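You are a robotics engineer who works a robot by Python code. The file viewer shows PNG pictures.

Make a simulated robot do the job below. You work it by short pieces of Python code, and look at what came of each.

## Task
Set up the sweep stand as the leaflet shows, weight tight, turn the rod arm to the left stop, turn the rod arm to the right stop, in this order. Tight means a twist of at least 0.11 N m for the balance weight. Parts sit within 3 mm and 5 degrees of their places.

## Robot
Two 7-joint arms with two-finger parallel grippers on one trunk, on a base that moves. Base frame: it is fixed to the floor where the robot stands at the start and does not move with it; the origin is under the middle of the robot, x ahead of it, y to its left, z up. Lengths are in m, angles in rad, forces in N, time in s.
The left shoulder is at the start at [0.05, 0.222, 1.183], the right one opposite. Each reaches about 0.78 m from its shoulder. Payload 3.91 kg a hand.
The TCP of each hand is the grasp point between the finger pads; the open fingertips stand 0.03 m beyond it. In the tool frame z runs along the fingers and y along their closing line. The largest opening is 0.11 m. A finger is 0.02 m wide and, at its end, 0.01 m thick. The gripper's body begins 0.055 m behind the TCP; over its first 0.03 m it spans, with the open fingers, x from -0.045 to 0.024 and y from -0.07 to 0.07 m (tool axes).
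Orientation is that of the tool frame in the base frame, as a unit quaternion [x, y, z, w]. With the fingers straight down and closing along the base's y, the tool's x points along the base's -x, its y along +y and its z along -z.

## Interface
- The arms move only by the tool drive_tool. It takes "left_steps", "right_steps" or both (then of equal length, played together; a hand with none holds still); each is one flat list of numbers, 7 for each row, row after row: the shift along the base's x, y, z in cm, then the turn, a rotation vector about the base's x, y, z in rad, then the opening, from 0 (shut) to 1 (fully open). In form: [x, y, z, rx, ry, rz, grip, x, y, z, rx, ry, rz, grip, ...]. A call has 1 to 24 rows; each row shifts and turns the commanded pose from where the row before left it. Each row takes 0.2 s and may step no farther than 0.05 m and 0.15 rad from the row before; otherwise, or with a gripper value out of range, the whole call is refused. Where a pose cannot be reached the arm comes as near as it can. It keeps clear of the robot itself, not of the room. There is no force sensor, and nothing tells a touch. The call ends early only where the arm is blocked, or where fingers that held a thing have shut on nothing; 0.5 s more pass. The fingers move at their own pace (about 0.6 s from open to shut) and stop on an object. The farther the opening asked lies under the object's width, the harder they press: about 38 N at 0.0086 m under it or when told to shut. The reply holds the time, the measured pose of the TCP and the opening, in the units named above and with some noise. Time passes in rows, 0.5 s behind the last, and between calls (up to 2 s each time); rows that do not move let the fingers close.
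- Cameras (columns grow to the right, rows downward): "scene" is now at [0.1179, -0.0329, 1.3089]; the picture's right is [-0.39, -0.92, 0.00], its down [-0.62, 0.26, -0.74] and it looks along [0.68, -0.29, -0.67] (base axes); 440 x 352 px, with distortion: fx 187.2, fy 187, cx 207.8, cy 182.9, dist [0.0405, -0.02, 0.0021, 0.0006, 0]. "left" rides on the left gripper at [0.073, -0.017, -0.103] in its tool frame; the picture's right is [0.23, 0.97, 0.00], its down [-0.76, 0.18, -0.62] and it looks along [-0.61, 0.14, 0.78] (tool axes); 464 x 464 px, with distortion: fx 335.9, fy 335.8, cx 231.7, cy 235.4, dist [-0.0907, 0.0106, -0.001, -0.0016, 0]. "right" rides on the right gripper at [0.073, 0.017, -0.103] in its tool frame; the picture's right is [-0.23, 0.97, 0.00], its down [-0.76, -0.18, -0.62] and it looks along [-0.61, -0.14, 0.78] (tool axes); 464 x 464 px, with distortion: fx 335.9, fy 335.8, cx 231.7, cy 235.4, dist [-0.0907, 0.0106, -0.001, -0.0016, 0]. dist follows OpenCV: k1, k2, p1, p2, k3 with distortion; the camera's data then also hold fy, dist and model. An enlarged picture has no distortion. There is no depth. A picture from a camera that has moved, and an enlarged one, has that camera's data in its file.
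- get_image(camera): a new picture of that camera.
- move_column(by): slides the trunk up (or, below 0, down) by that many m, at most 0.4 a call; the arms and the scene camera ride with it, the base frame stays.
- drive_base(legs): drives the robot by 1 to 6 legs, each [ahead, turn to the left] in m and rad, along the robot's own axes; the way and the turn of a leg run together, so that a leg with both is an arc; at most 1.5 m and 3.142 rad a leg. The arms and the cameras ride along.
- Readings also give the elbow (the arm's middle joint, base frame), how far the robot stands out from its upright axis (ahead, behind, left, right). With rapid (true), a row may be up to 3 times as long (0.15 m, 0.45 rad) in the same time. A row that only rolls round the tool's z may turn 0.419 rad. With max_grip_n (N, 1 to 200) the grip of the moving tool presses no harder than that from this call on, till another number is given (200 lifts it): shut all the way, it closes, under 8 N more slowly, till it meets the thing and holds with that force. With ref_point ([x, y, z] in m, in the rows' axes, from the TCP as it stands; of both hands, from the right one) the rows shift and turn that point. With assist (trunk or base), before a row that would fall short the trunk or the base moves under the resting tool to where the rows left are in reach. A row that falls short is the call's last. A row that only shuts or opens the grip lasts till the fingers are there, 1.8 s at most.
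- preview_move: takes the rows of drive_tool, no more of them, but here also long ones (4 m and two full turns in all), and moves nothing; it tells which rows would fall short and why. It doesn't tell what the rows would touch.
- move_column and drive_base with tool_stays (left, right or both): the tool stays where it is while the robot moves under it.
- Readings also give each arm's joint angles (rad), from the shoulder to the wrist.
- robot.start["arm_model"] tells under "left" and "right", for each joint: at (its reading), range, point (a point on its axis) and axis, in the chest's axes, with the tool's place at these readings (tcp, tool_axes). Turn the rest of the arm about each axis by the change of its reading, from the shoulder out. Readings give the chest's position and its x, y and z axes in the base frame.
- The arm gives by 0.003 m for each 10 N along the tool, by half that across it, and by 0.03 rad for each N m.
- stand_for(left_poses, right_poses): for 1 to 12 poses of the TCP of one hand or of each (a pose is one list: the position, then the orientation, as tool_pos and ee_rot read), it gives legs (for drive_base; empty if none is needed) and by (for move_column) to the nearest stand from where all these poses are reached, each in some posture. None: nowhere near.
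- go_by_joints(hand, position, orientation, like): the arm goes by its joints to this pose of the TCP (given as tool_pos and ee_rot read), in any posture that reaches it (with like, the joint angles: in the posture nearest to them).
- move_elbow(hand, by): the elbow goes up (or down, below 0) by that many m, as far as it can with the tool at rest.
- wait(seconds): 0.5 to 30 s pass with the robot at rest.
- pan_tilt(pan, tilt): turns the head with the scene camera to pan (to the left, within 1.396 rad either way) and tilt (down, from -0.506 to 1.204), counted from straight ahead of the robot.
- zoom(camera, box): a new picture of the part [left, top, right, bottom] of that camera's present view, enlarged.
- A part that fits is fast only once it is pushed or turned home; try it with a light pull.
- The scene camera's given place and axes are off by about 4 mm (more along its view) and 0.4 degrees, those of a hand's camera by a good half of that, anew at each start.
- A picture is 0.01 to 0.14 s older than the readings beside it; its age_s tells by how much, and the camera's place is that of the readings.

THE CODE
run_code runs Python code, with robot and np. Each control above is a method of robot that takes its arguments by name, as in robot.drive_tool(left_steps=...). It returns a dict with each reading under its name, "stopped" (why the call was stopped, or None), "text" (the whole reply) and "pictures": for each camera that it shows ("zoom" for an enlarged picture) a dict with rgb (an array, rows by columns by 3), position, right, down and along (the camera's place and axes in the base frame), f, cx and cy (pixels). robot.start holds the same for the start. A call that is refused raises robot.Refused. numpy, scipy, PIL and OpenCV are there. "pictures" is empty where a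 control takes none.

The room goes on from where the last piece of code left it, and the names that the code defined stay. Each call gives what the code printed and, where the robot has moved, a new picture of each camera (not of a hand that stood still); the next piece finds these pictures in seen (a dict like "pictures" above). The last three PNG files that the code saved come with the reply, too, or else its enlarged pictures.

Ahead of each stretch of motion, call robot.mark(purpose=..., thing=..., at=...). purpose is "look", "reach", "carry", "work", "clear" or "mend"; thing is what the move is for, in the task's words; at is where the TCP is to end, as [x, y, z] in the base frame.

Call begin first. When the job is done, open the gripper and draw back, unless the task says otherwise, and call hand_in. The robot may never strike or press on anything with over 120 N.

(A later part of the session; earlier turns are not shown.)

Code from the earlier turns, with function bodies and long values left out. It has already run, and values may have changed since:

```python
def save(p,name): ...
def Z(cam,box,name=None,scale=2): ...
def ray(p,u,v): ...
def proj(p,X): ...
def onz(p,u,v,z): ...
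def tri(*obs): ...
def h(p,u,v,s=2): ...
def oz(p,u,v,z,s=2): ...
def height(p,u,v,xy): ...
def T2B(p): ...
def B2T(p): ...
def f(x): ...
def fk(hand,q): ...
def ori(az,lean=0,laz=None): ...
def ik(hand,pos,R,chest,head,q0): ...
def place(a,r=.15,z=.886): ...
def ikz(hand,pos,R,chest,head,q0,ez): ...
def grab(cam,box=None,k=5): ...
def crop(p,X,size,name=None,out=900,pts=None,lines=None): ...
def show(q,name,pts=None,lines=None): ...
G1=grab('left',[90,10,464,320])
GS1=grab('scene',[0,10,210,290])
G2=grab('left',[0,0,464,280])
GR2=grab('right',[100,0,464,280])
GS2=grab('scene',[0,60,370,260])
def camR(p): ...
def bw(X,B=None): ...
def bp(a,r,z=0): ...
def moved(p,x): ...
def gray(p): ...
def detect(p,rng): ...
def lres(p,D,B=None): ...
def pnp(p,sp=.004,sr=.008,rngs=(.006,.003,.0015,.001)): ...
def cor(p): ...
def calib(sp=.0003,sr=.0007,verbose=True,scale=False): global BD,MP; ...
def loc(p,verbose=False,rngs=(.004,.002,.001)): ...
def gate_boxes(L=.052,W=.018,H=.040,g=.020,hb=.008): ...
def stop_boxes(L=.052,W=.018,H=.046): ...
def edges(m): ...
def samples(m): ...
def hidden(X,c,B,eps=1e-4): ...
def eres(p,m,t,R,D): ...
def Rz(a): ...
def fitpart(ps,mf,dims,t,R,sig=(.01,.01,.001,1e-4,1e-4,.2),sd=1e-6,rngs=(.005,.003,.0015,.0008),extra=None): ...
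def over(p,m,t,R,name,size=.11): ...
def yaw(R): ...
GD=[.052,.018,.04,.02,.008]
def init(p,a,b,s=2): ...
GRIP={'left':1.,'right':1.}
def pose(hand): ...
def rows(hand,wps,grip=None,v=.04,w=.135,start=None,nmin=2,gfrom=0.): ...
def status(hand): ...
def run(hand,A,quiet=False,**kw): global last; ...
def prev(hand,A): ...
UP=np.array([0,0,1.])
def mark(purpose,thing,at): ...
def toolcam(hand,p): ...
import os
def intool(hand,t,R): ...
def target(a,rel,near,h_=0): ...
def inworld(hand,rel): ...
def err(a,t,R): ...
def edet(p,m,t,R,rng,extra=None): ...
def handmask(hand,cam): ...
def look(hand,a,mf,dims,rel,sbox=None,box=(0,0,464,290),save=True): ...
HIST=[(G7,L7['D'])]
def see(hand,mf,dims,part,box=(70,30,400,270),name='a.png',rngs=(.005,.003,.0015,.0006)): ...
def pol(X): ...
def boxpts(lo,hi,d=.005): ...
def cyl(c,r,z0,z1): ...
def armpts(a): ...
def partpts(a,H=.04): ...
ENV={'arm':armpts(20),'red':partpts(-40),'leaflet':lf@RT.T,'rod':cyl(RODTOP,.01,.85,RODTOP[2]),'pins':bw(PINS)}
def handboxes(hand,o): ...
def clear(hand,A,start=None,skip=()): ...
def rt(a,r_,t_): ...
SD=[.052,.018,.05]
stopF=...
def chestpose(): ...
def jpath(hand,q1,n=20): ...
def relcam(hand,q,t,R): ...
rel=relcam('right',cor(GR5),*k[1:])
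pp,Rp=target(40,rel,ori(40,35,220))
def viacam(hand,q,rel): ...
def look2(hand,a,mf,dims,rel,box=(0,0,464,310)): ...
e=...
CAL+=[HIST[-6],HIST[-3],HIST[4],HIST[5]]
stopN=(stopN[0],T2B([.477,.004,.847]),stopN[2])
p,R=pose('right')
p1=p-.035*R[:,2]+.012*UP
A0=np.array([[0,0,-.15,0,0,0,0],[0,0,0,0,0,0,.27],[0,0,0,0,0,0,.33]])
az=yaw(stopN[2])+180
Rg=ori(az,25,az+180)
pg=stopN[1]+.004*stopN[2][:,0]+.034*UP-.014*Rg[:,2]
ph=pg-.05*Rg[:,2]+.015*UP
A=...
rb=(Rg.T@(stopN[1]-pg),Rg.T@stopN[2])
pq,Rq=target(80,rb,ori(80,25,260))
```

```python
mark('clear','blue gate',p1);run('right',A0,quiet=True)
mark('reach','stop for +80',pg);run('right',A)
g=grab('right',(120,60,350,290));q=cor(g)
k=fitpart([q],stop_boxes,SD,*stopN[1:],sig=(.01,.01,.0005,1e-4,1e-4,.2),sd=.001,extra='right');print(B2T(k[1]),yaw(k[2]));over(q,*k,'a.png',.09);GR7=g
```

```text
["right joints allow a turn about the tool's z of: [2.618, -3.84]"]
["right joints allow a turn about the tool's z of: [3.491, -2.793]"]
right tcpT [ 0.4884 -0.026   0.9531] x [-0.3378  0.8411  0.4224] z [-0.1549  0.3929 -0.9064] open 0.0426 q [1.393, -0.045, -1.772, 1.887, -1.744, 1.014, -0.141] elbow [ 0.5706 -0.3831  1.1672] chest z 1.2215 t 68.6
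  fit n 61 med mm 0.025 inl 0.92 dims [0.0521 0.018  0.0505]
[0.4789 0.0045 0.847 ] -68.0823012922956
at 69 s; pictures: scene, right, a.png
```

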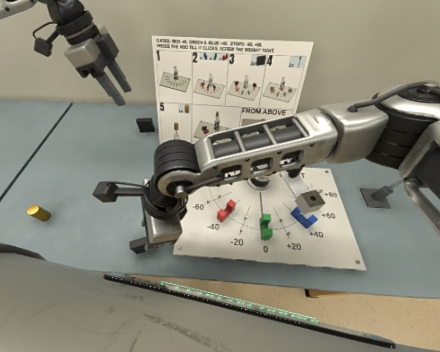

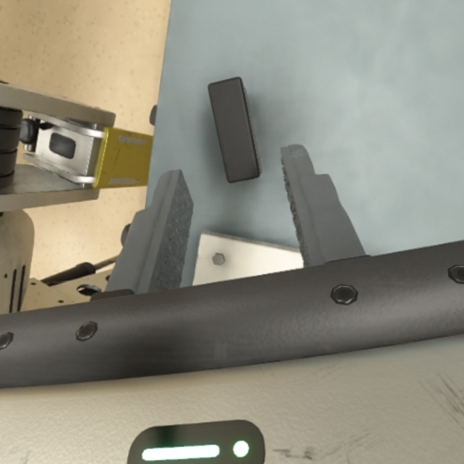

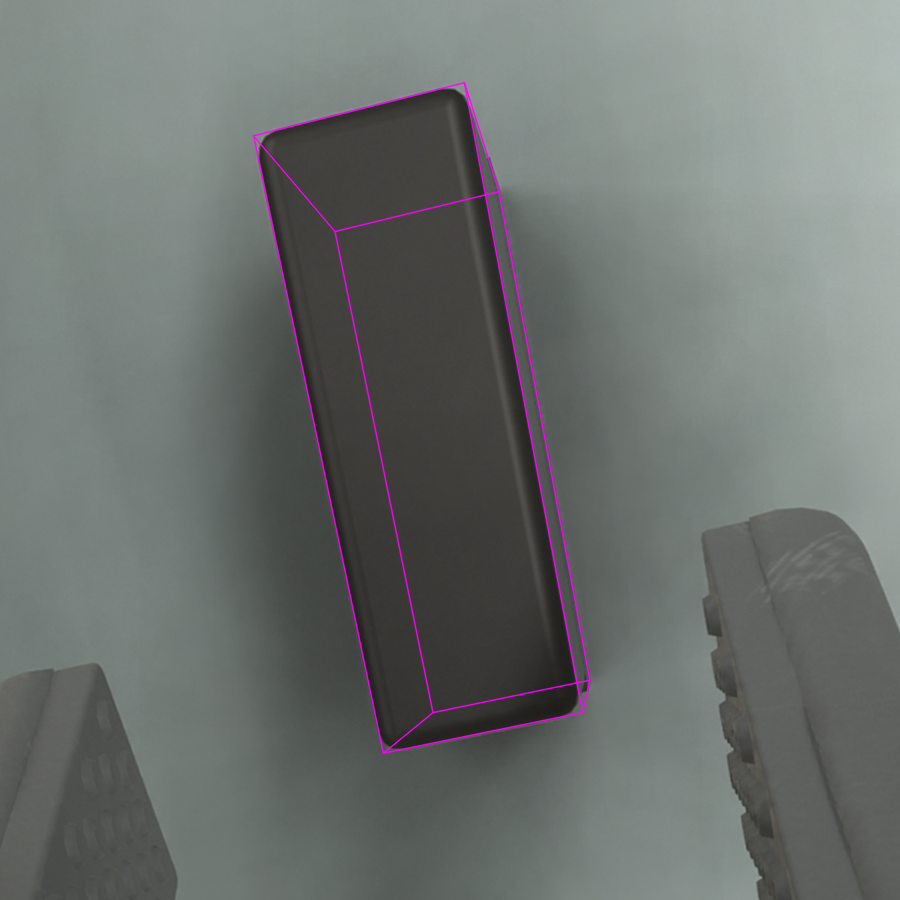

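```python
def pose2(hand,q): return viacam(hand,q,(np.zeros(3),np.eye(3)))
SD=[.052,.018,.0505]
stopN=k;az=yaw(stopN[2])+180
Rg=ori(az,25,az+180);pg=stopN[1]+.004*stopN[2][:,0]+.034*UP-.014*Rg[:,2]
mark('reach','stop for +80',pg)
A=rows('right',[(pg-.025*Rg[:,2]+.005*UP,Rg),(pg,Rg)],v=.025,grip=.3,gfrom=.4,start=pose2('right',q))
run('right',np.r_[A,[[0,0,0,0,0,0,.22],[0,0,0,0,0,0,0]]])
g=grab('right',(140,40,330,280));q=cor(g);GR8=g
k=fitpart([q],stop_boxes,SD,*stopN[1:],sig=(.01,.01,.001,1e-4,1e-4,.2),extra='right',rngs=(.003,.0015,.0006));print(B2T(k[1]),yaw(k[2]));over(q,*k,'a.png',.09);rel=relcam('right',q,*k[1:]);print(rel)
pp,Rp=target(80,rel,ori(80,25,260));p,R=pose('right')
A=rows('right',[(p+T2B([0.003,-.015,.06]),R),(T2B([.515,-.16,1.08]),ori(100,20,280)),(T2B([.56,-.33,1.125]),ori(90,15,270)),(T2B([.63,-.43,1.07]),ori(82,23,262)),(pp+.07*UP,Rp),(pp+.023*UP,Rp)]);print(len(A));prev('right',np.r_[A,[[0,0,-2.5,0,0,0,0]]])
_hb=handboxes;HELD={}
def handboxes(hand,o):
    d=_hb(hand,o)
    if HELD.get(hand) is not None: d['part']=HELD[hand]
    return d
def held(hand,m,rel):
    X=edges(m).reshape(-1,3)@rel[1].T+rel[0];HELD[hand]=(X.min(0),X.max(0))
held('right',k[0],rel);clear('right',A)
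```

```text
["right joints allow a turn about the tool's z of: [3.491, -2.793]"]
right tcpT [ 0.4824 -0.0035  0.8936] x [-0.3373  0.8407  0.4236] z [-0.1567  0.3936 -0.9058] open 0.0173 q [1.272, -0.136, -1.88, 1.738, -1.847, 0.937, -0.157] elbow [ 0.5634 -0.3573  1.1296] chest z 1.2215 t 70.7
  fit n 30 med mm 0.018 inl 0.83 dims [0.052  0.018  0.0505]
[0.4786 0.005  0.8472] -68.11673397248838
(array([-0.0122, -0.0003,  0.0469]), array([[-0.9066, -0.0015,  0.4219],
       [-0.001 ,  1.    ,  0.0013],
       [-0.4219,  0.0007, -0.9066]]))
19
every row is in reach
{'arm': (0.0187, 'part', 12), 'rod': (0.0541, 'wrist', 18), 'pins': (0.0, 'part', 18)}
at 71 s; pictures: scene, right, a.png
```

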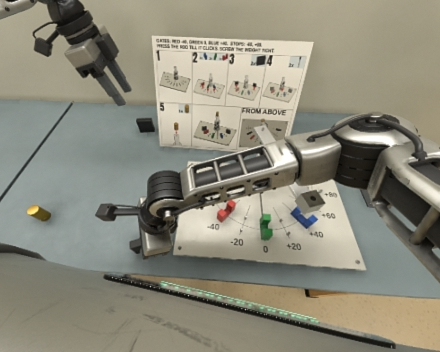

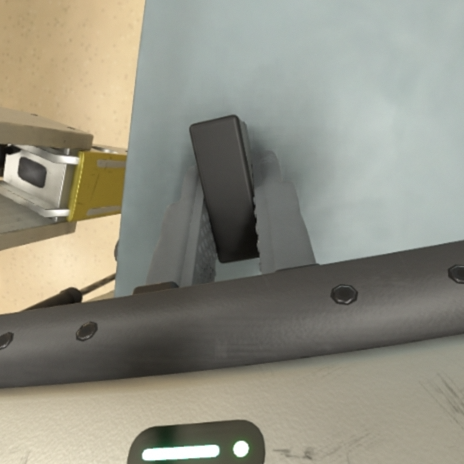

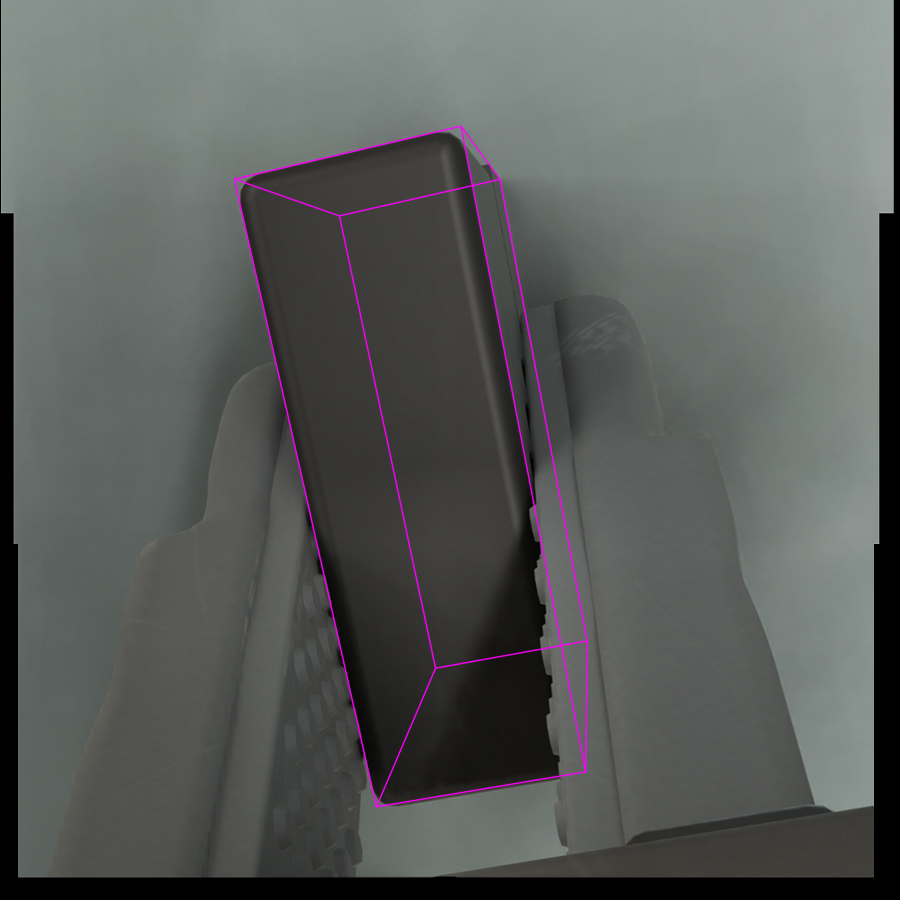

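```python
A=rows('right',[(p+T2B([0.003,-.015,.06]),R),(T2B([.515,-.16,1.085]),ori(100,20,280)),(T2B([.55,-.33,1.135]),ori(90,15,270)),(T2B([.625,-.44,1.08]),ori(82,23,262)),(pp+.07*UP,Rp),(pp+.023*UP,Rp)]);clear('right',A)
mark('carry','stop for +80',pp);run('right',A)
k,e,w,ps=look2('right',80,stop_boxes,SD,rel)
```

```text
{'arm': (0.031, 'part', 13), 'rod': (0.0541, 'wrist', 19), 'pins': (0.0, 'part', 19)}
["right joints allow a turn about the tool's z of: [4.014, -1.92]"]
right tcpT [ 0.6591 -0.4382  0.9337] x [0.1551 0.8939 0.4206] z [ 0.0709  0.4146 -0.9073] open 0.0173 q [1.274, 1.077, -1.567, 1.742, -1.389, 1.072, -0.977] elbow [ 0.3964 -0.6464  1.1759] chest z 1.2216 t 75.4
pnp [-0.0004 -0.0003  0.001  -0.      0.0024  0.002 ] 92 9e-05
pnp [ 0.0002 -0.0008  0.0005 -0.0011 -0.0004 -0.0007] 222 9e-05
   radial, tangential, up mm [-1.37 -0.51 24.73] rot deg [ 0.08 -0.02  0.07]
  fit n 73 med mm 0.148 inl 0.62 dims [0.052  0.018  0.0505]
   radial, tangential, up mm [-1.19 -0.39 26.19] rot deg [ 0.13 -0.09 -0.01]
at 75 s; pictures: scene, right, b.png, a.png
```

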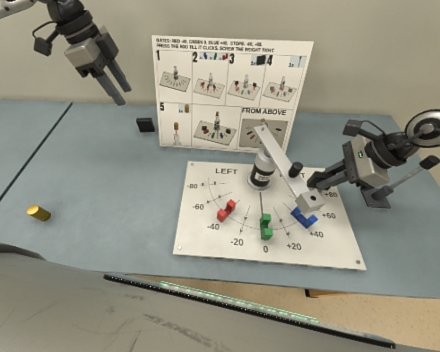

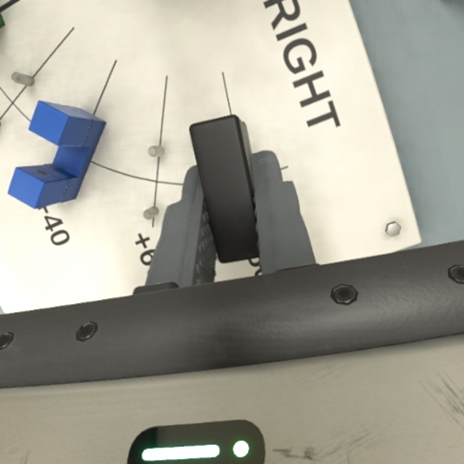

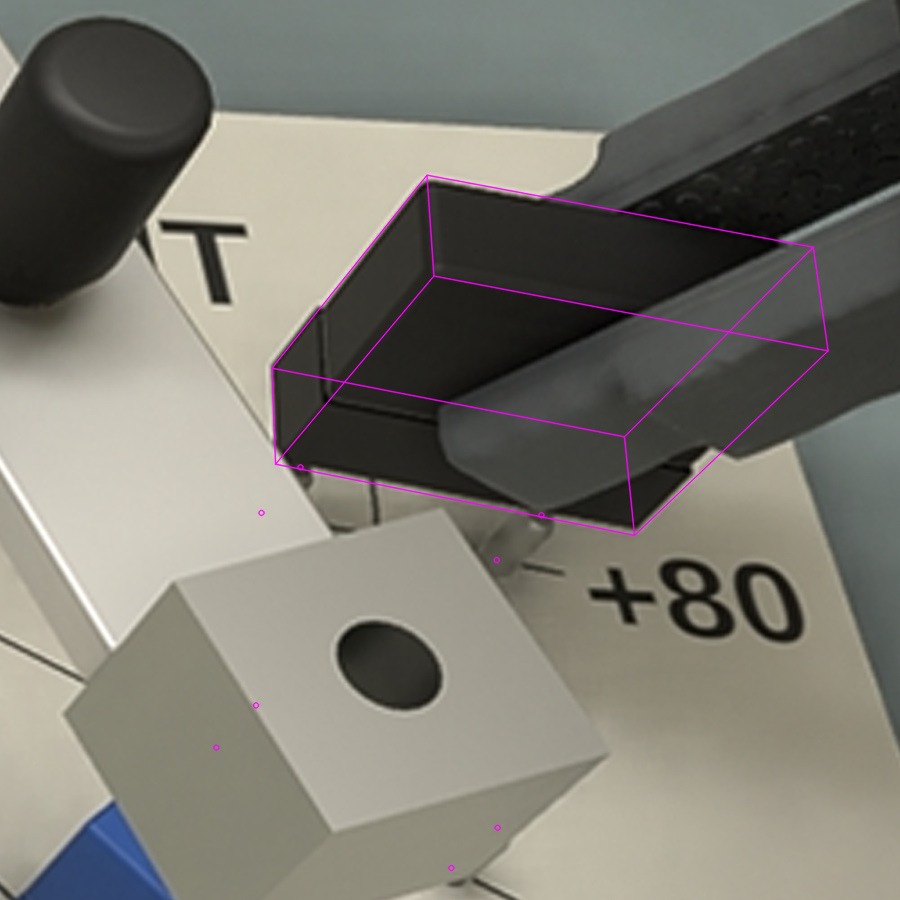

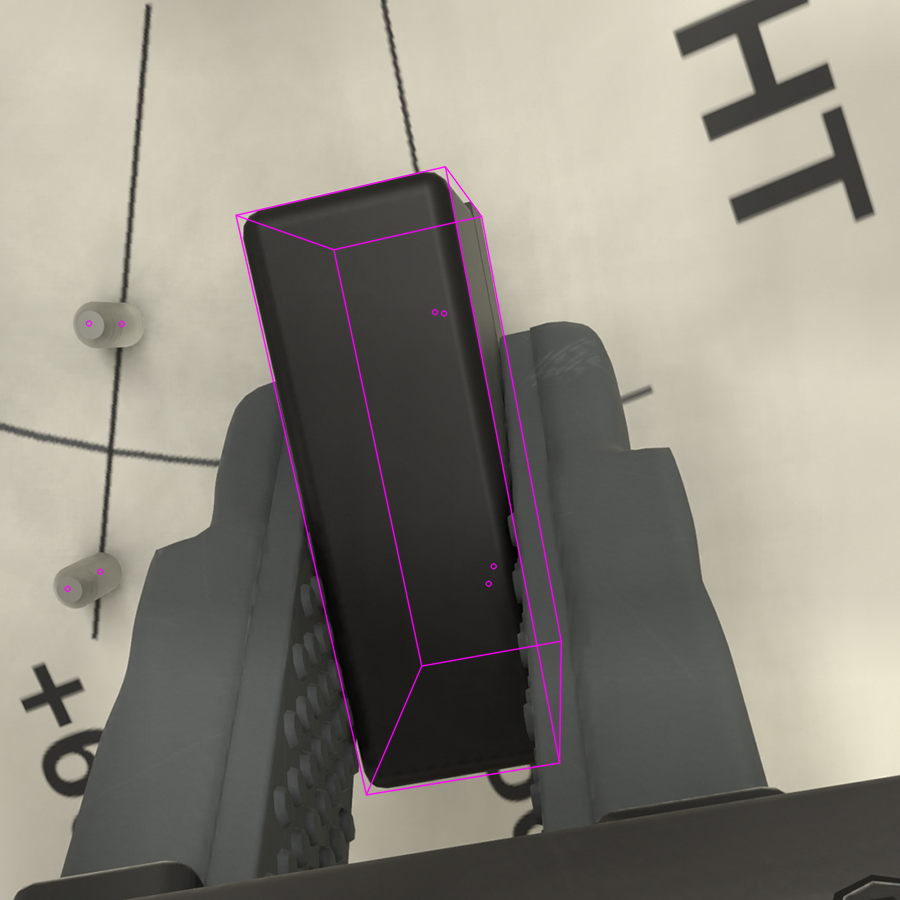

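```python
SD=[.052,.018,.0492]
k=fitpart(ps,stop_boxes,SD,*k[1:],sig=(.002,.002,.002,.004,.004,.005),rngs=(.0015,.001,.0006),extra='right');e,w=err(80,*k[1:]);rel=relcam('right',ps[0],*k[1:])
d=rt(80,.115,.035)
mark('carry','stop for +80',pp)
run('right',[[d[0],d[1],-.55,0,0,0,0],[0,0,-.5,0,0,0,0],[0,0,-.4,0,0,0,0],[0,0,-.3,0,0,0,0]])
k,e,w,ps=look2('right',80,stop_boxes,SD,rel)
```

```text
fit n 74 med mm 0.129 inl 0.78 dims [0.052  0.018  0.0492]
   radial, tangential, up mm [-1.64 -0.42 27.1 ] rot deg [0.09 0.41 0.07]
["right joints allow a turn about the tool's z of: [4.014, -1.92]"]
right tcpT [ 0.6601 -0.4392  0.9164] x [0.1561 0.8939 0.4203] z [ 0.0711  0.4142 -0.9074] open 0.0173 q [1.237, 1.063, -1.574, 1.71, -1.398, 1.038, -1.005] elbow [ 0.4012 -0.6439  1.1681] chest z 1.2216 t 76.4
pnp [ 0.     -0.0003 -0.0027  0.0007 -0.0008 -0.0026] 82 9e-05
pnp [ 0.0005 -0.0009  0.0004 -0.0014 -0.0009 -0.0007] 221 9e-05
   radial, tangential, up mm [-0.06  0.54  9.69] rot deg [-0.08  0.49  0.18]
  fit n 64 med mm 0.109 inl 0.59 dims [0.052  0.018  0.0492]
   radial, tangential, up mm [0.18 0.44 8.36] rot deg [-0.04  0.    0.1 ]
at 76 s; pictures: scene, right, b.png, a.png
```

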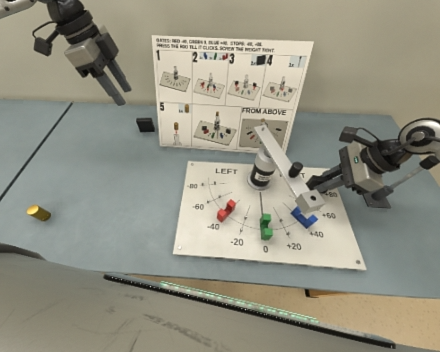

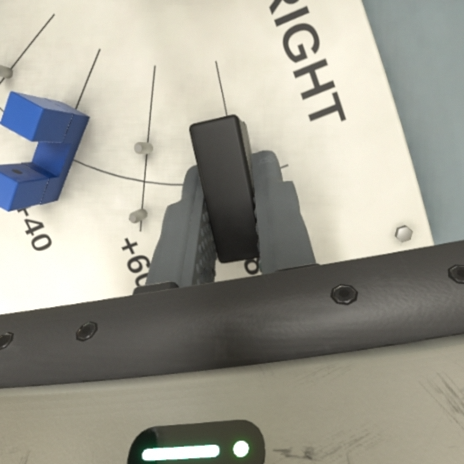

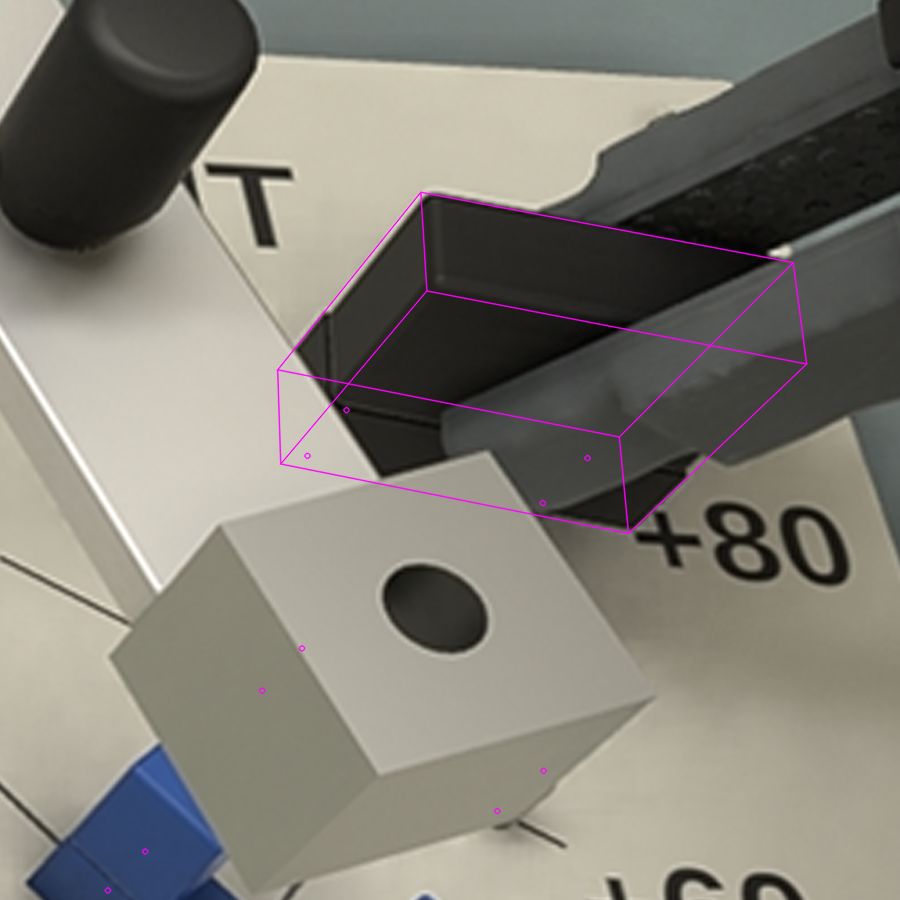

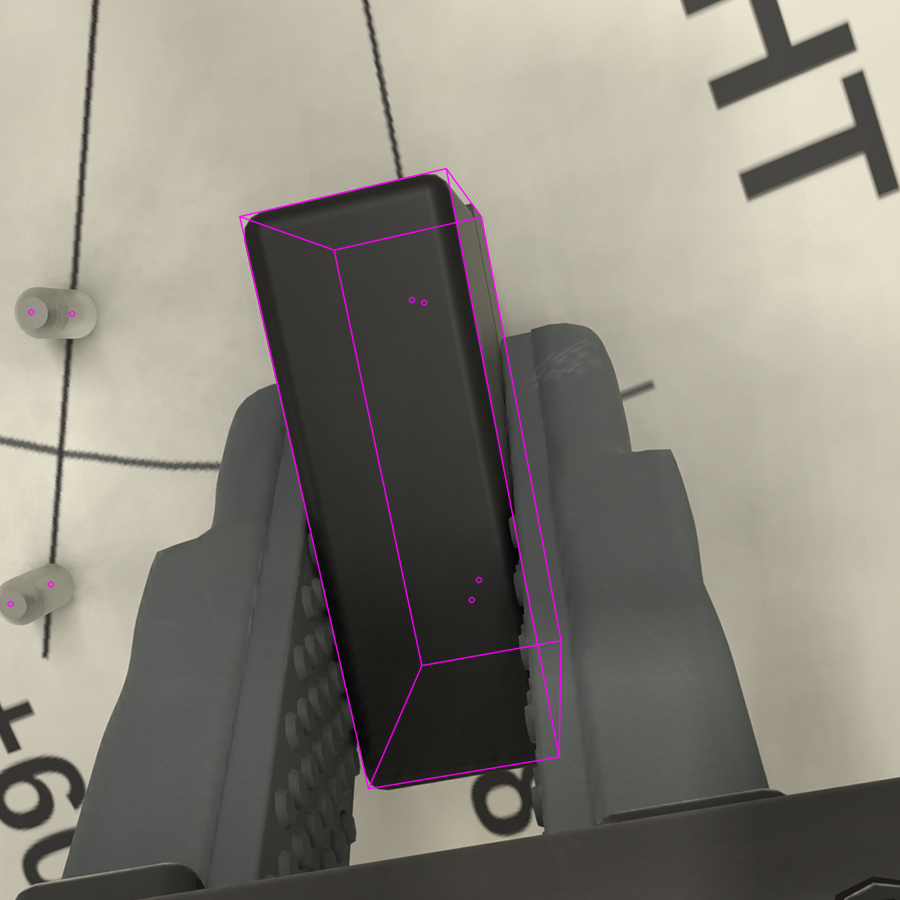

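```python
h0=err(80,*viacam('right',ps[0],rel))[0][2]
mark('work','stop for +80',pp)
run('right',[[0,0,-.45,0,0,0,0],[0,0,-.45,0,0,0,0],[0,0,-.3,0,0,0,0],[0,0,-.2,0,0,0,0]])
k,e,w,ps=look2('right',80,stop_boxes,SD,rel);h1=err(80,*viacam('right',ps[0],rel))[0][2]
give=h1-(h0-.014);print('give',give)
if e[2]<.0008:
    u=(give+.0014)*100;run('right',[[0,0,u*.6,0,0,0,0],[0,0,u*.4,0,0,0,0]])
    k,e,w,ps=look2('right',80,stop_boxes,SD,rel)
```

```text
radial, tangential, up mm [-0.06  0.54  9.69] rot deg [-0.08  0.49  0.18]
["right joints allow a turn about the tool's z of: [4.014, -1.92]"]
right tcpT [ 0.6593 -0.4378  0.9065] x [0.1525 0.8934 0.4225] z [ 0.0745  0.4159 -0.9063] open 0.0173 q [1.215, 1.054, -1.578, 1.695, -1.407, 1.018, -1.018] elbow [ 0.3969 -0.6467  1.1623] chest z 1.2218 t 77.5
pnp [ 0.0009  0.0003 -0.0002  0.0002 -0.0007 -0.0007] 76 9e-05
pnp [ 0.0005 -0.0011  0.0005 -0.0016 -0.0009 -0.0006] 221 8e-05
   radial, tangential, up mm [-0.31  0.6  -0.54] rot deg [0.18 0.54 0.26]
  fit n 57 med mm 0.181 inl 0.65 dims [0.052  0.018  0.0492]
   radial, tangential, up mm [-0.22  0.52 -1.31] rot deg [0.13 0.32 0.28]
   radial, tangential, up mm [-0.31  0.6  -0.54] rot deg [0.18 0.54 0.26]
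give 0.003770574187007091
["right joints allow a turn about the tool's z of: [4.014, -1.92]"]
right tcpT [ 0.6588 -0.4379  0.9065] x [0.1531 0.8936 0.4219] z [ 0.0718  0.4158 -0.9066] open 0.0173 q [1.216, 1.056, -1.578, 1.7, -1.407, 1.019, -1.014] elbow [ 0.3969 -0.6467  1.1623] chest z 1.2214 t 78.2
pnp [ 0.0011  0.0003 -0.0003  0.0003 -0.0003 -0.0011] 77 9e-05
pnp [ 0.0004 -0.0009  0.0004 -0.0014 -0.0009 -0.0007] 221 9e-05
   radial, tangential, up mm [-0.17  0.22 -0.61] rot deg [0.09 0.57 0.24]
  fit n 55 med mm 0.15 inl 0.58 dims [0.052  0.018  0.0492]
   radial, tangential, up mm [ 0.04  0.21 -1.06] rot deg [0.04 0.25 0.32]
at 78 s; pictures: scene, right, b.png, a.png
```

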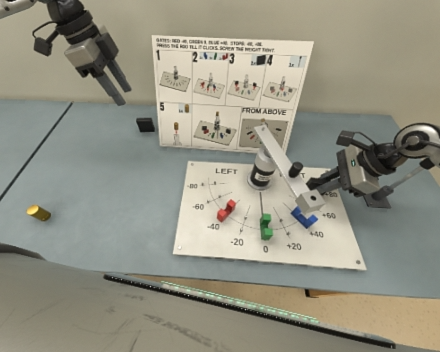

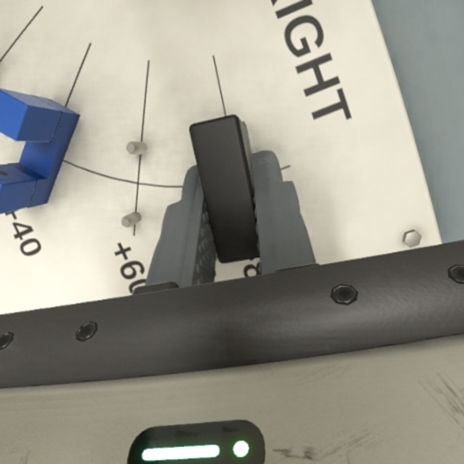

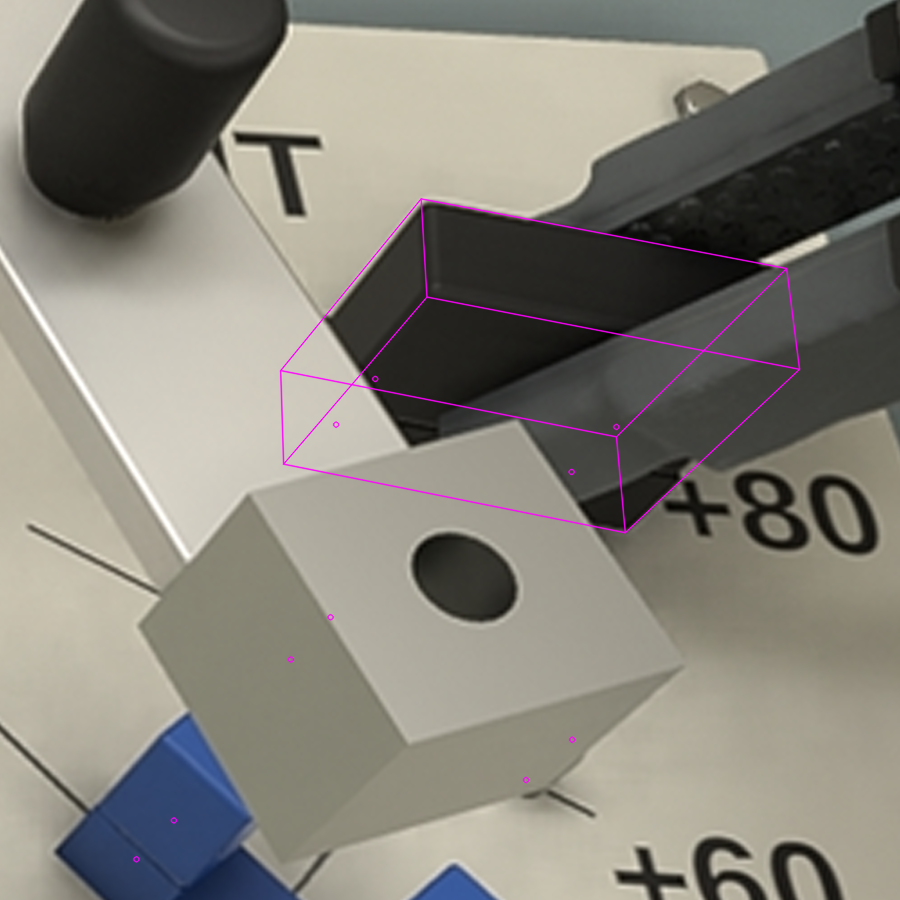

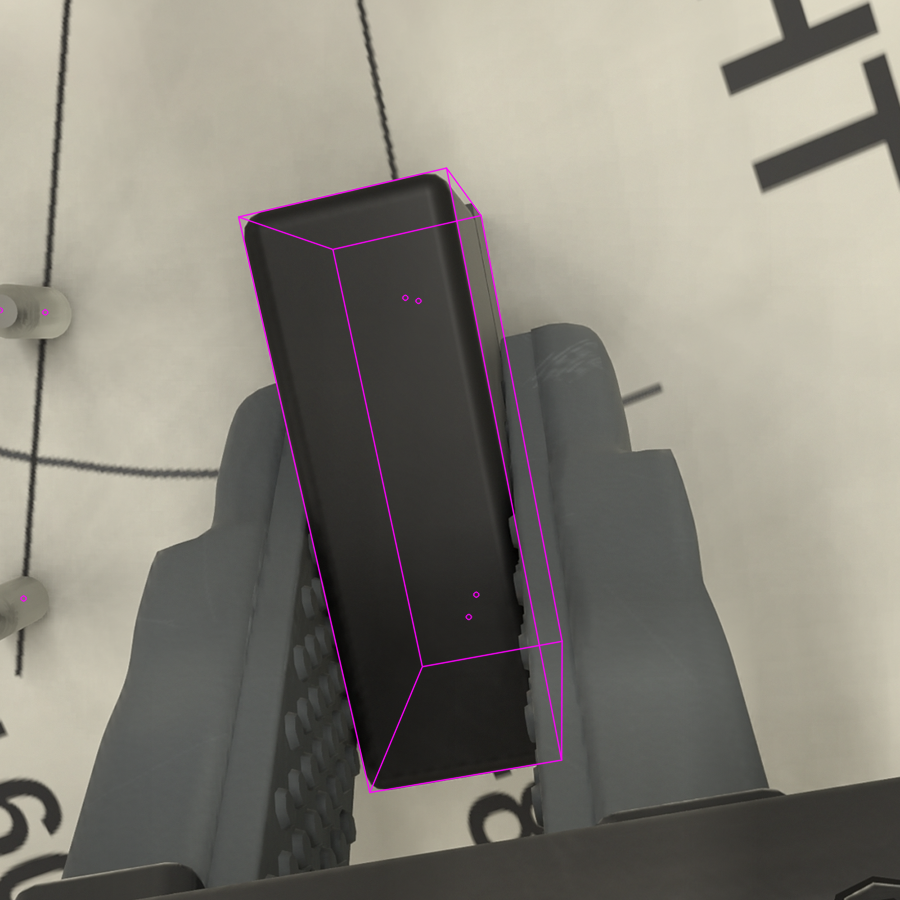

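```python
HELD['right']=None;ENV['stopR']=partpts(80,.05)
L1,L2,R2,S1,S2=[loc(p) for p in(G1,G2,GR2,GS1,GS2)]
c1=crop(L1,(900,780),2000);c2=crop(S1,(600,400),800);c3=crop(R2,(1000,700),1900);c4=crop(L2,(1000,900),1500)
RODTOP=tri((c2,732,110),(c3,61,804))[0];HOLE=tri((c1,550,494),(c2,453,510),(c3,741,402))[0];print(B2T(RODTOP),B2T(HOLE),pol(HOLE))
Rg=ori(50,8,230);pg=RODTOP-.015*UP-.012*Rg[:,2];ph=pg+.045*UP
p,R=pose('right');p1=p-.025*R[:,2]+.025*UP
A0=np.array([[0,0,-.15,0,0,0,0],[0,0,0,0,0,0,.27],[0,0,0,0,0,0,.33]]);GRIP['right']=.33
A=rows('right',[(p1,R),(T2B([.655,-.48,1.05]),ori(68,16,248)),(ph+T2B([0,.05,.012]),ori(55,10,235)),(ph,Rg)],grip=.4);GRIP['right']=0
print(len(A));clear('right',np.r_[A0,A]);prev('right',np.r_[A,rows('right',[(pg,Rg),(pg+.06*UP,Rg),(pg+T2B([-.05,.13,.19]),Rg),(HOLE+.185*UP,Rg),(HOLE+.02*UP,Rg)],start=(ph,Rg))])
crop(S1,RODTOP-.08*UP,420,'a.png',pts=[RODTOP-z*UP for z in(0,.03,.124,.167)]);crop(R2,RODTOP-.06*UP,700,'b.png',pts=[RODTOP-z*UP for z in(0,.03,.124,.167)]);
```

```text
[ 0.6584 -0.603   1.0203] [ 0.5472 -0.3332  1.019 ] [ 0.1497 19.8472  0.1578]
8
{'rod': (0.0149, 'f1', 10), 'pins': (0.0111, 'f1', 0), 'blue': (0.0512, 'f2', 2), 'stopR': (0.0, 'f1', 0)}
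every row is in reach
at 78 s; pictures: scene, a.png, b.png
```

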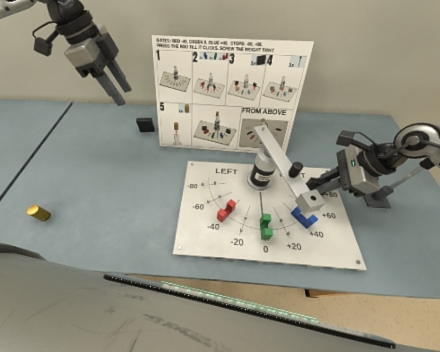

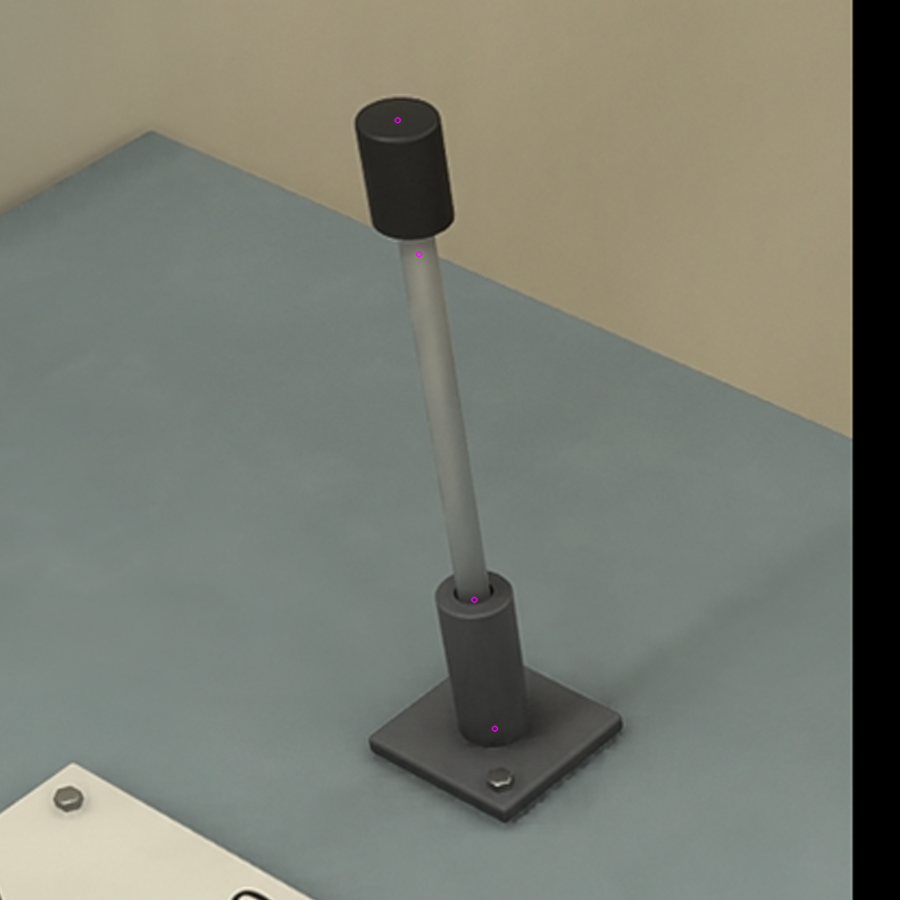

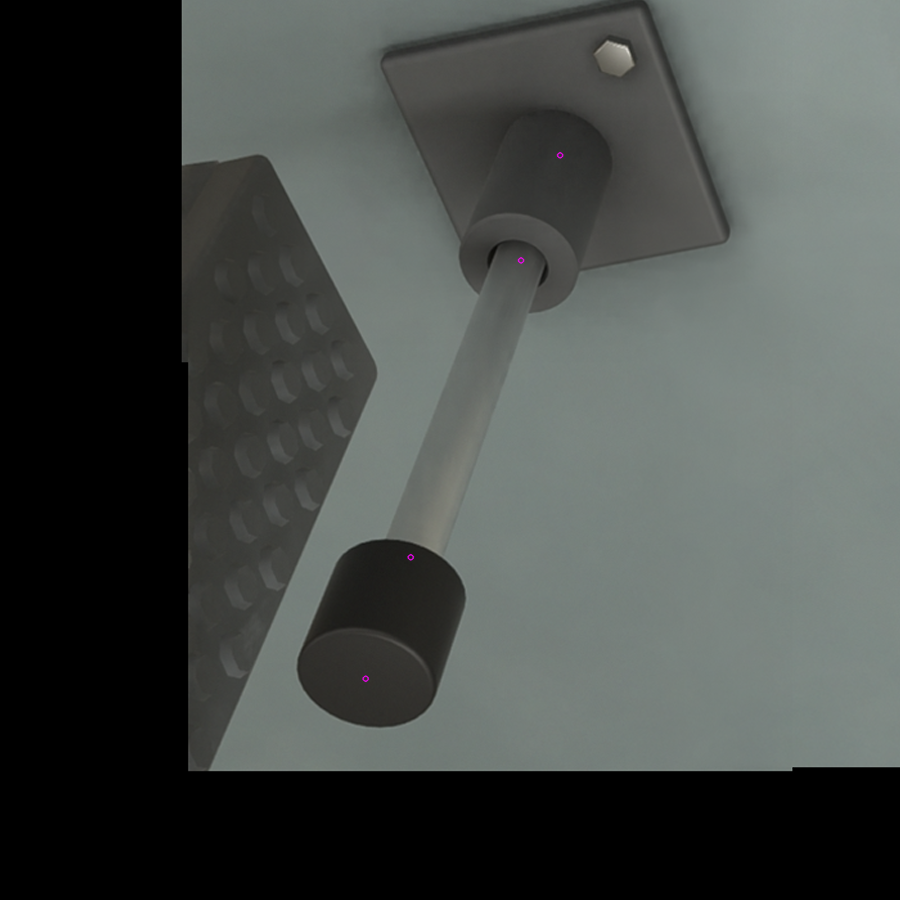

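```python
Rrod=ori(50,0);prod=RODTOP+.012*UP;ph=prod+.045*UP
GRIP['right']=.33
A=rows('right',[(p1,R),(T2B([.655,-.48,1.055]),ori(68,14,248)),(ph+T2B([0,.05,.008]),ori(55,4,235)),(ph,Rrod)],grip=.36);GRIP['right']=0
clear('right',np.r_[A0,A]);prev('right',np.r_[A,rows('right',[(prod,Rrod),(prod+.06*UP,Rrod),(prod+T2B([-.05,.13,.18]),Rrod),(HOLE+.2*UP,Rrod),(HOLE+.03*UP,Rrod)],start=(ph,Rrod))])
mark('clear','stop for +80',p1);run('right',A0,quiet=True)
mark('reach','rod',prod);run('right',A)
az=yaw(stopF[2])+180;stopF=(stopF[0],T2B([.888,.104,.848]),stopF[2])
Rg=ori(az,12);pg=stopF[1]+.034*UP-.014*Rg[:,2]-.002*stopF[2][:,0];ph=pg-.055*Rg[:,2]
A=rows('left',[(T2B([.85,.125,1.0]),Rg),(ph,Rg)],grip=.4,v=.035);clear('left',np.r_[A,[[*((pg-ph)*100),0,0,0,.4]]]);prev('left',np.r_[A,[[*((pg-ph)*100),0,0,0,.4]]])
```

```text
{'rod': (0.0276, 'f2', 11), 'pins': (0.0111, 'f1', 0), 'blue': (0.0512, 'f2', 2), 'stopR': (0.0, 'f1', 0)}
every row is in reach
["right joints allow a turn about the tool's z of: [4.014, -1.92]"]
["right joints allow a turn about the tool's z of: [3.491, -2.269]"]
right tcpT [ 0.6578 -0.6054  1.0763] x [ 0.6469  0.7625 -0.0039] z [-0.0033 -0.0023 -1.    ] open 0.0393 q [1.63, 1.18, -1.503, 1.569, -1.55, 1.696, -0.606] elbow [ 0.3784 -0.66    1.2318] chest z 1.222 t 81.4
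{'leaflet': (0.0317, 'body', 6)}
every row is in reach
at 81 s; pictures: scene, right
```

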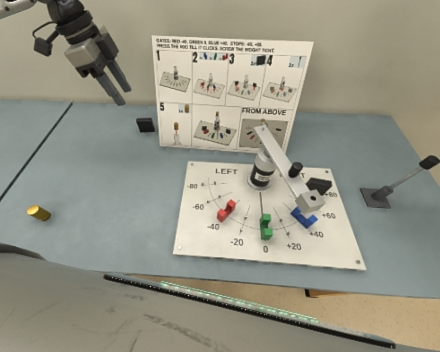

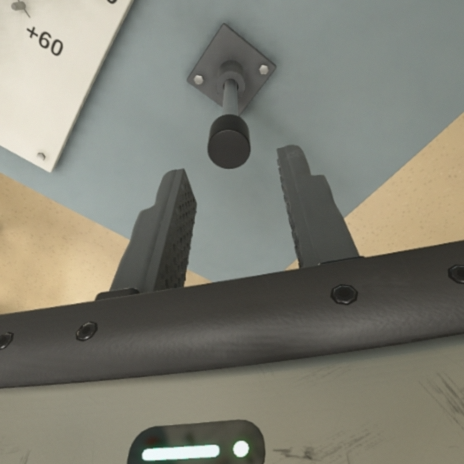

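```python
mark('reach','stop for -60',pg);run('left',A)
g=grab('left',(120,60,350,290));q=cor(g);G10=g
k=fitpart([q],stop_boxes,SD,*stopF[1:],sig=(.01,.01,.0005,1e-4,1e-4,.2),sd=.001,extra='left');print(B2T(k[1]),yaw(k[2]));over(q,*k,'a.png',.09);
```

```text
["left joints allow a turn about the tool's z of: [1.745, -4.363]"]
left tcpT [0.8854 0.1199 0.9502] x [-0.1368  0.9682 -0.2096] z [ 0.0239 -0.2083 -0.9778] open 0.0442 q [1.452, 0.689, -1.676, 0.791, 1.836, -1.311, -1.248] elbow [0.6009 0.2058 1.192 ] chest z 1.222 t 83.0
  fit n 80 med mm 0.033 inl 0.95 dims [0.0504 0.0175 0.0507]
[0.8885 0.1056 0.848 ] -82.52445859949906
at 83 s; pictures: scene, left, a.png
```

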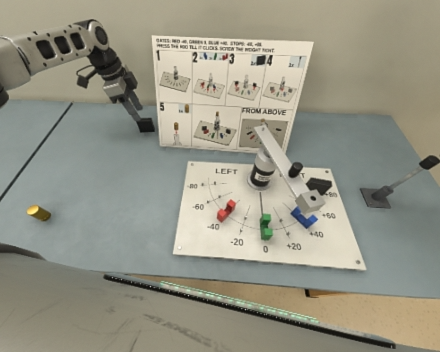

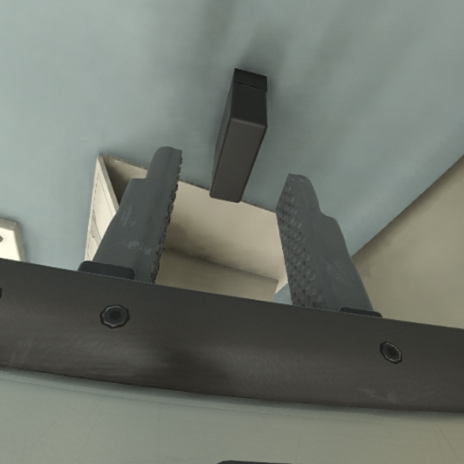

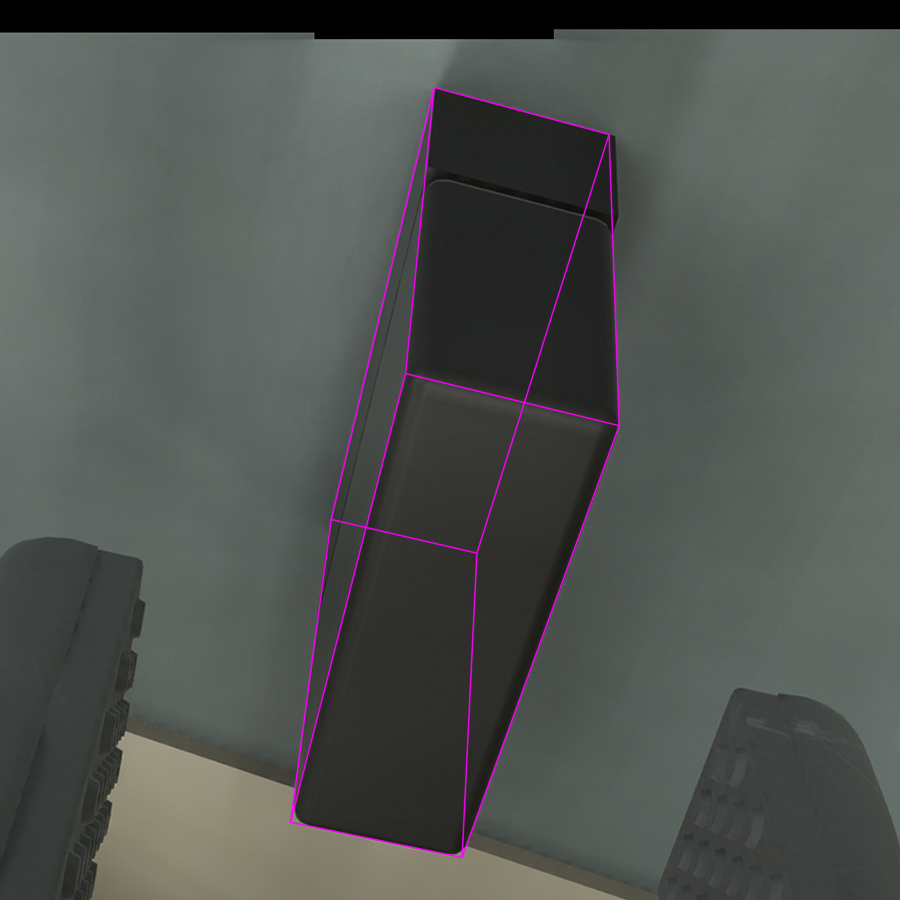

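```python
stopF=k;az=yaw(stopF[2])+180
Rg=ori(az,12);pg=stopF[1]+.034*UP-.014*Rg[:,2]-.001*stopF[2][:,0]
mark('reach','stop for -60',pg)
A=rows('left',[(pg,Rg)],v=.025,grip=.3,gfrom=.4,start=pose2('left',q))
run('left',np.r_[A,[[0,0,0,0,0,0,.22],[0,0,0,0,0,0,0]]])
g=grab('left',(140,60,330,290));q=cor(g);G11=g
k=fitpart([q],stop_boxes,[.0515,.018,.0495],*stopF[1:],sig=(.01,.01,.001,1e-4,1e-4,.2),extra='left',rngs=(.003,.0015,.0006));print(B2T(k[1]),yaw(k[2]));over(q,*k,'a.png',.09);rel=relcam('left',q,*k[1:]);print(rel)
pp,Rp=target(-60,rel,ori(120,12));p,R=pose('left');held('left',k[0],rel)
A=rows('left',[(p+T2B([-.015,.008,.04]),R),(T2B([.77,.10,.985]),ori(102,12)),(T2B([.66,-.06,1.0]),ori(114,12)),(pp+T2B([.006,.01,.065]),Rp),(pp+.023*UP,Rp)]);print(len(A));prev('left',np.r_[A,[[0,0,-2.5,0,0,0,0]]]);clear('left',np.r_[A,[[0,0,-2.5,0,0,0,0]]])
```

```text
["left joints allow a turn about the tool's z of: [1.571, -4.363]"]
left tcpT [0.8891 0.1076 0.895 ] x [-0.1259  0.9695 -0.2101] z [ 0.0328 -0.2076 -0.9777] open 0.0177 q [1.347, 0.583, -1.691, 0.628, 1.873, -1.216, -1.335] elbow [0.6086 0.1749 1.164 ] chest z 1.2229 t 85.1
  fit n 40 med mm 0.064 inl 0.88 dims [0.0515 0.018  0.0495]
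[0.8893 0.1077 0.8532] -83.89214267974295
(array([ 0.0075, -0.0017,  0.041 ]), array([[-0.9772, -0.0206, -0.2112],
       [-0.0218,  0.9998,  0.0034],
       [ 0.211 ,  0.0079, -0.9774]]))
14
every row is in reach
{'red': (0.0172, 'f2', 14), 'leaflet': (0.0324, 'body', 0), 'pins': (0.0, 'part', 14)}
at 85 s; pictures: scene, left, a.png
```

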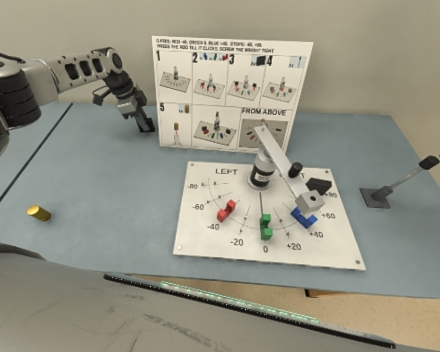

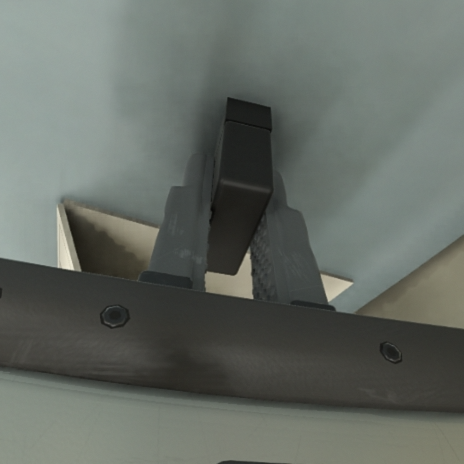

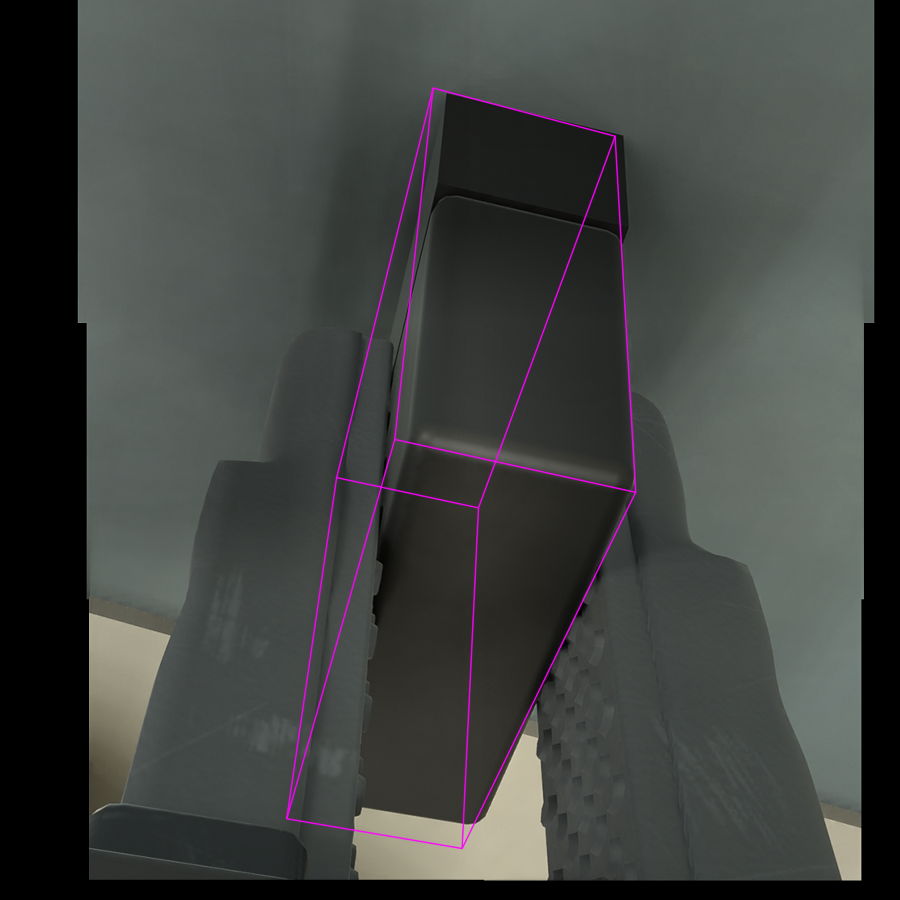

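```python
cq=over(q,*k,'t.png',.09);os.remove('t.png')
a,b=onz(cq,446,92,.848),onz(cq,623,135,.848);print(np.linalg.norm(a-b))
P2,Q2=pose2('left',q);y=Q2[:,1];x=np.cross(y,UP);x/=np.linalg.norm(x);Rs=np.stack([x,y,np.cross(x,y)],1)
ts=(a+b)/2+.026*x;rel=relcam('left',q,ts,Rs);print(B2T(ts),rel)
pp,Rp=target(-60,rel,ori(120,12));held('left',k[0],rel)
A=rows('left',[(p+T2B([-.015,.008,.04]),R),(T2B([.77,.10,.985]),ori(102,12)),(T2B([.66,-.06,1.0]),ori(114,12)),(pp+T2B([.006,.01,.065]),Rp),(pp+.023*UP,Rp)])
if abs(rel[0][1])<.002:
    mark('carry','stop for -60',pp);run('left',A)
    k,e,w,ps=look2('left',-60,stop_boxes,SD,rel)
```

```text
0.01818616705226308
[0.892  0.1051 0.848 ] (array([0.0057, 0.0006, 0.0468]), array([[-0.9775,  0.    , -0.2111],
       [-0.    ,  1.    ,  0.    ],
       [ 0.2111,  0.    , -0.9775]]))
["left joints allow a turn about the tool's z of: [4.014, -2.967]"]
left tcpT [ 0.6108 -0.1474  0.9316] x [-0.4837  0.8509 -0.205 ] z [ 0.1031 -0.1772 -0.9788] open 0.0177 q [1.491, 0.534, -1.873, 2.1, 1.189, -1.157, 0.733] elbow [0.6167 0.1663 1.1934] chest z 1.2227 t 88.4
pnp [ 0.0004 -0.0002  0.0006 -0.0006  0.0007 -0.    ] 133 6e-05
pnp [ 0.0005 -0.0002  0.0005  0.0001 -0.0011 -0.0008] 166 9e-05
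   radial, tangential, up mm [ 1.83 -1.32 22.06] rot deg [ 0.04 -0.35 -0.23]
  fit n 53 med mm 0.019 inl 0.85 dims [0.052  0.018  0.0492]
   radial, tangential, up mm [ 2.29 -1.22 22.86] rot deg [-0.23 -0.41 -0.23]
at 88 s; pictures: scene, left, b.png, a.png
```

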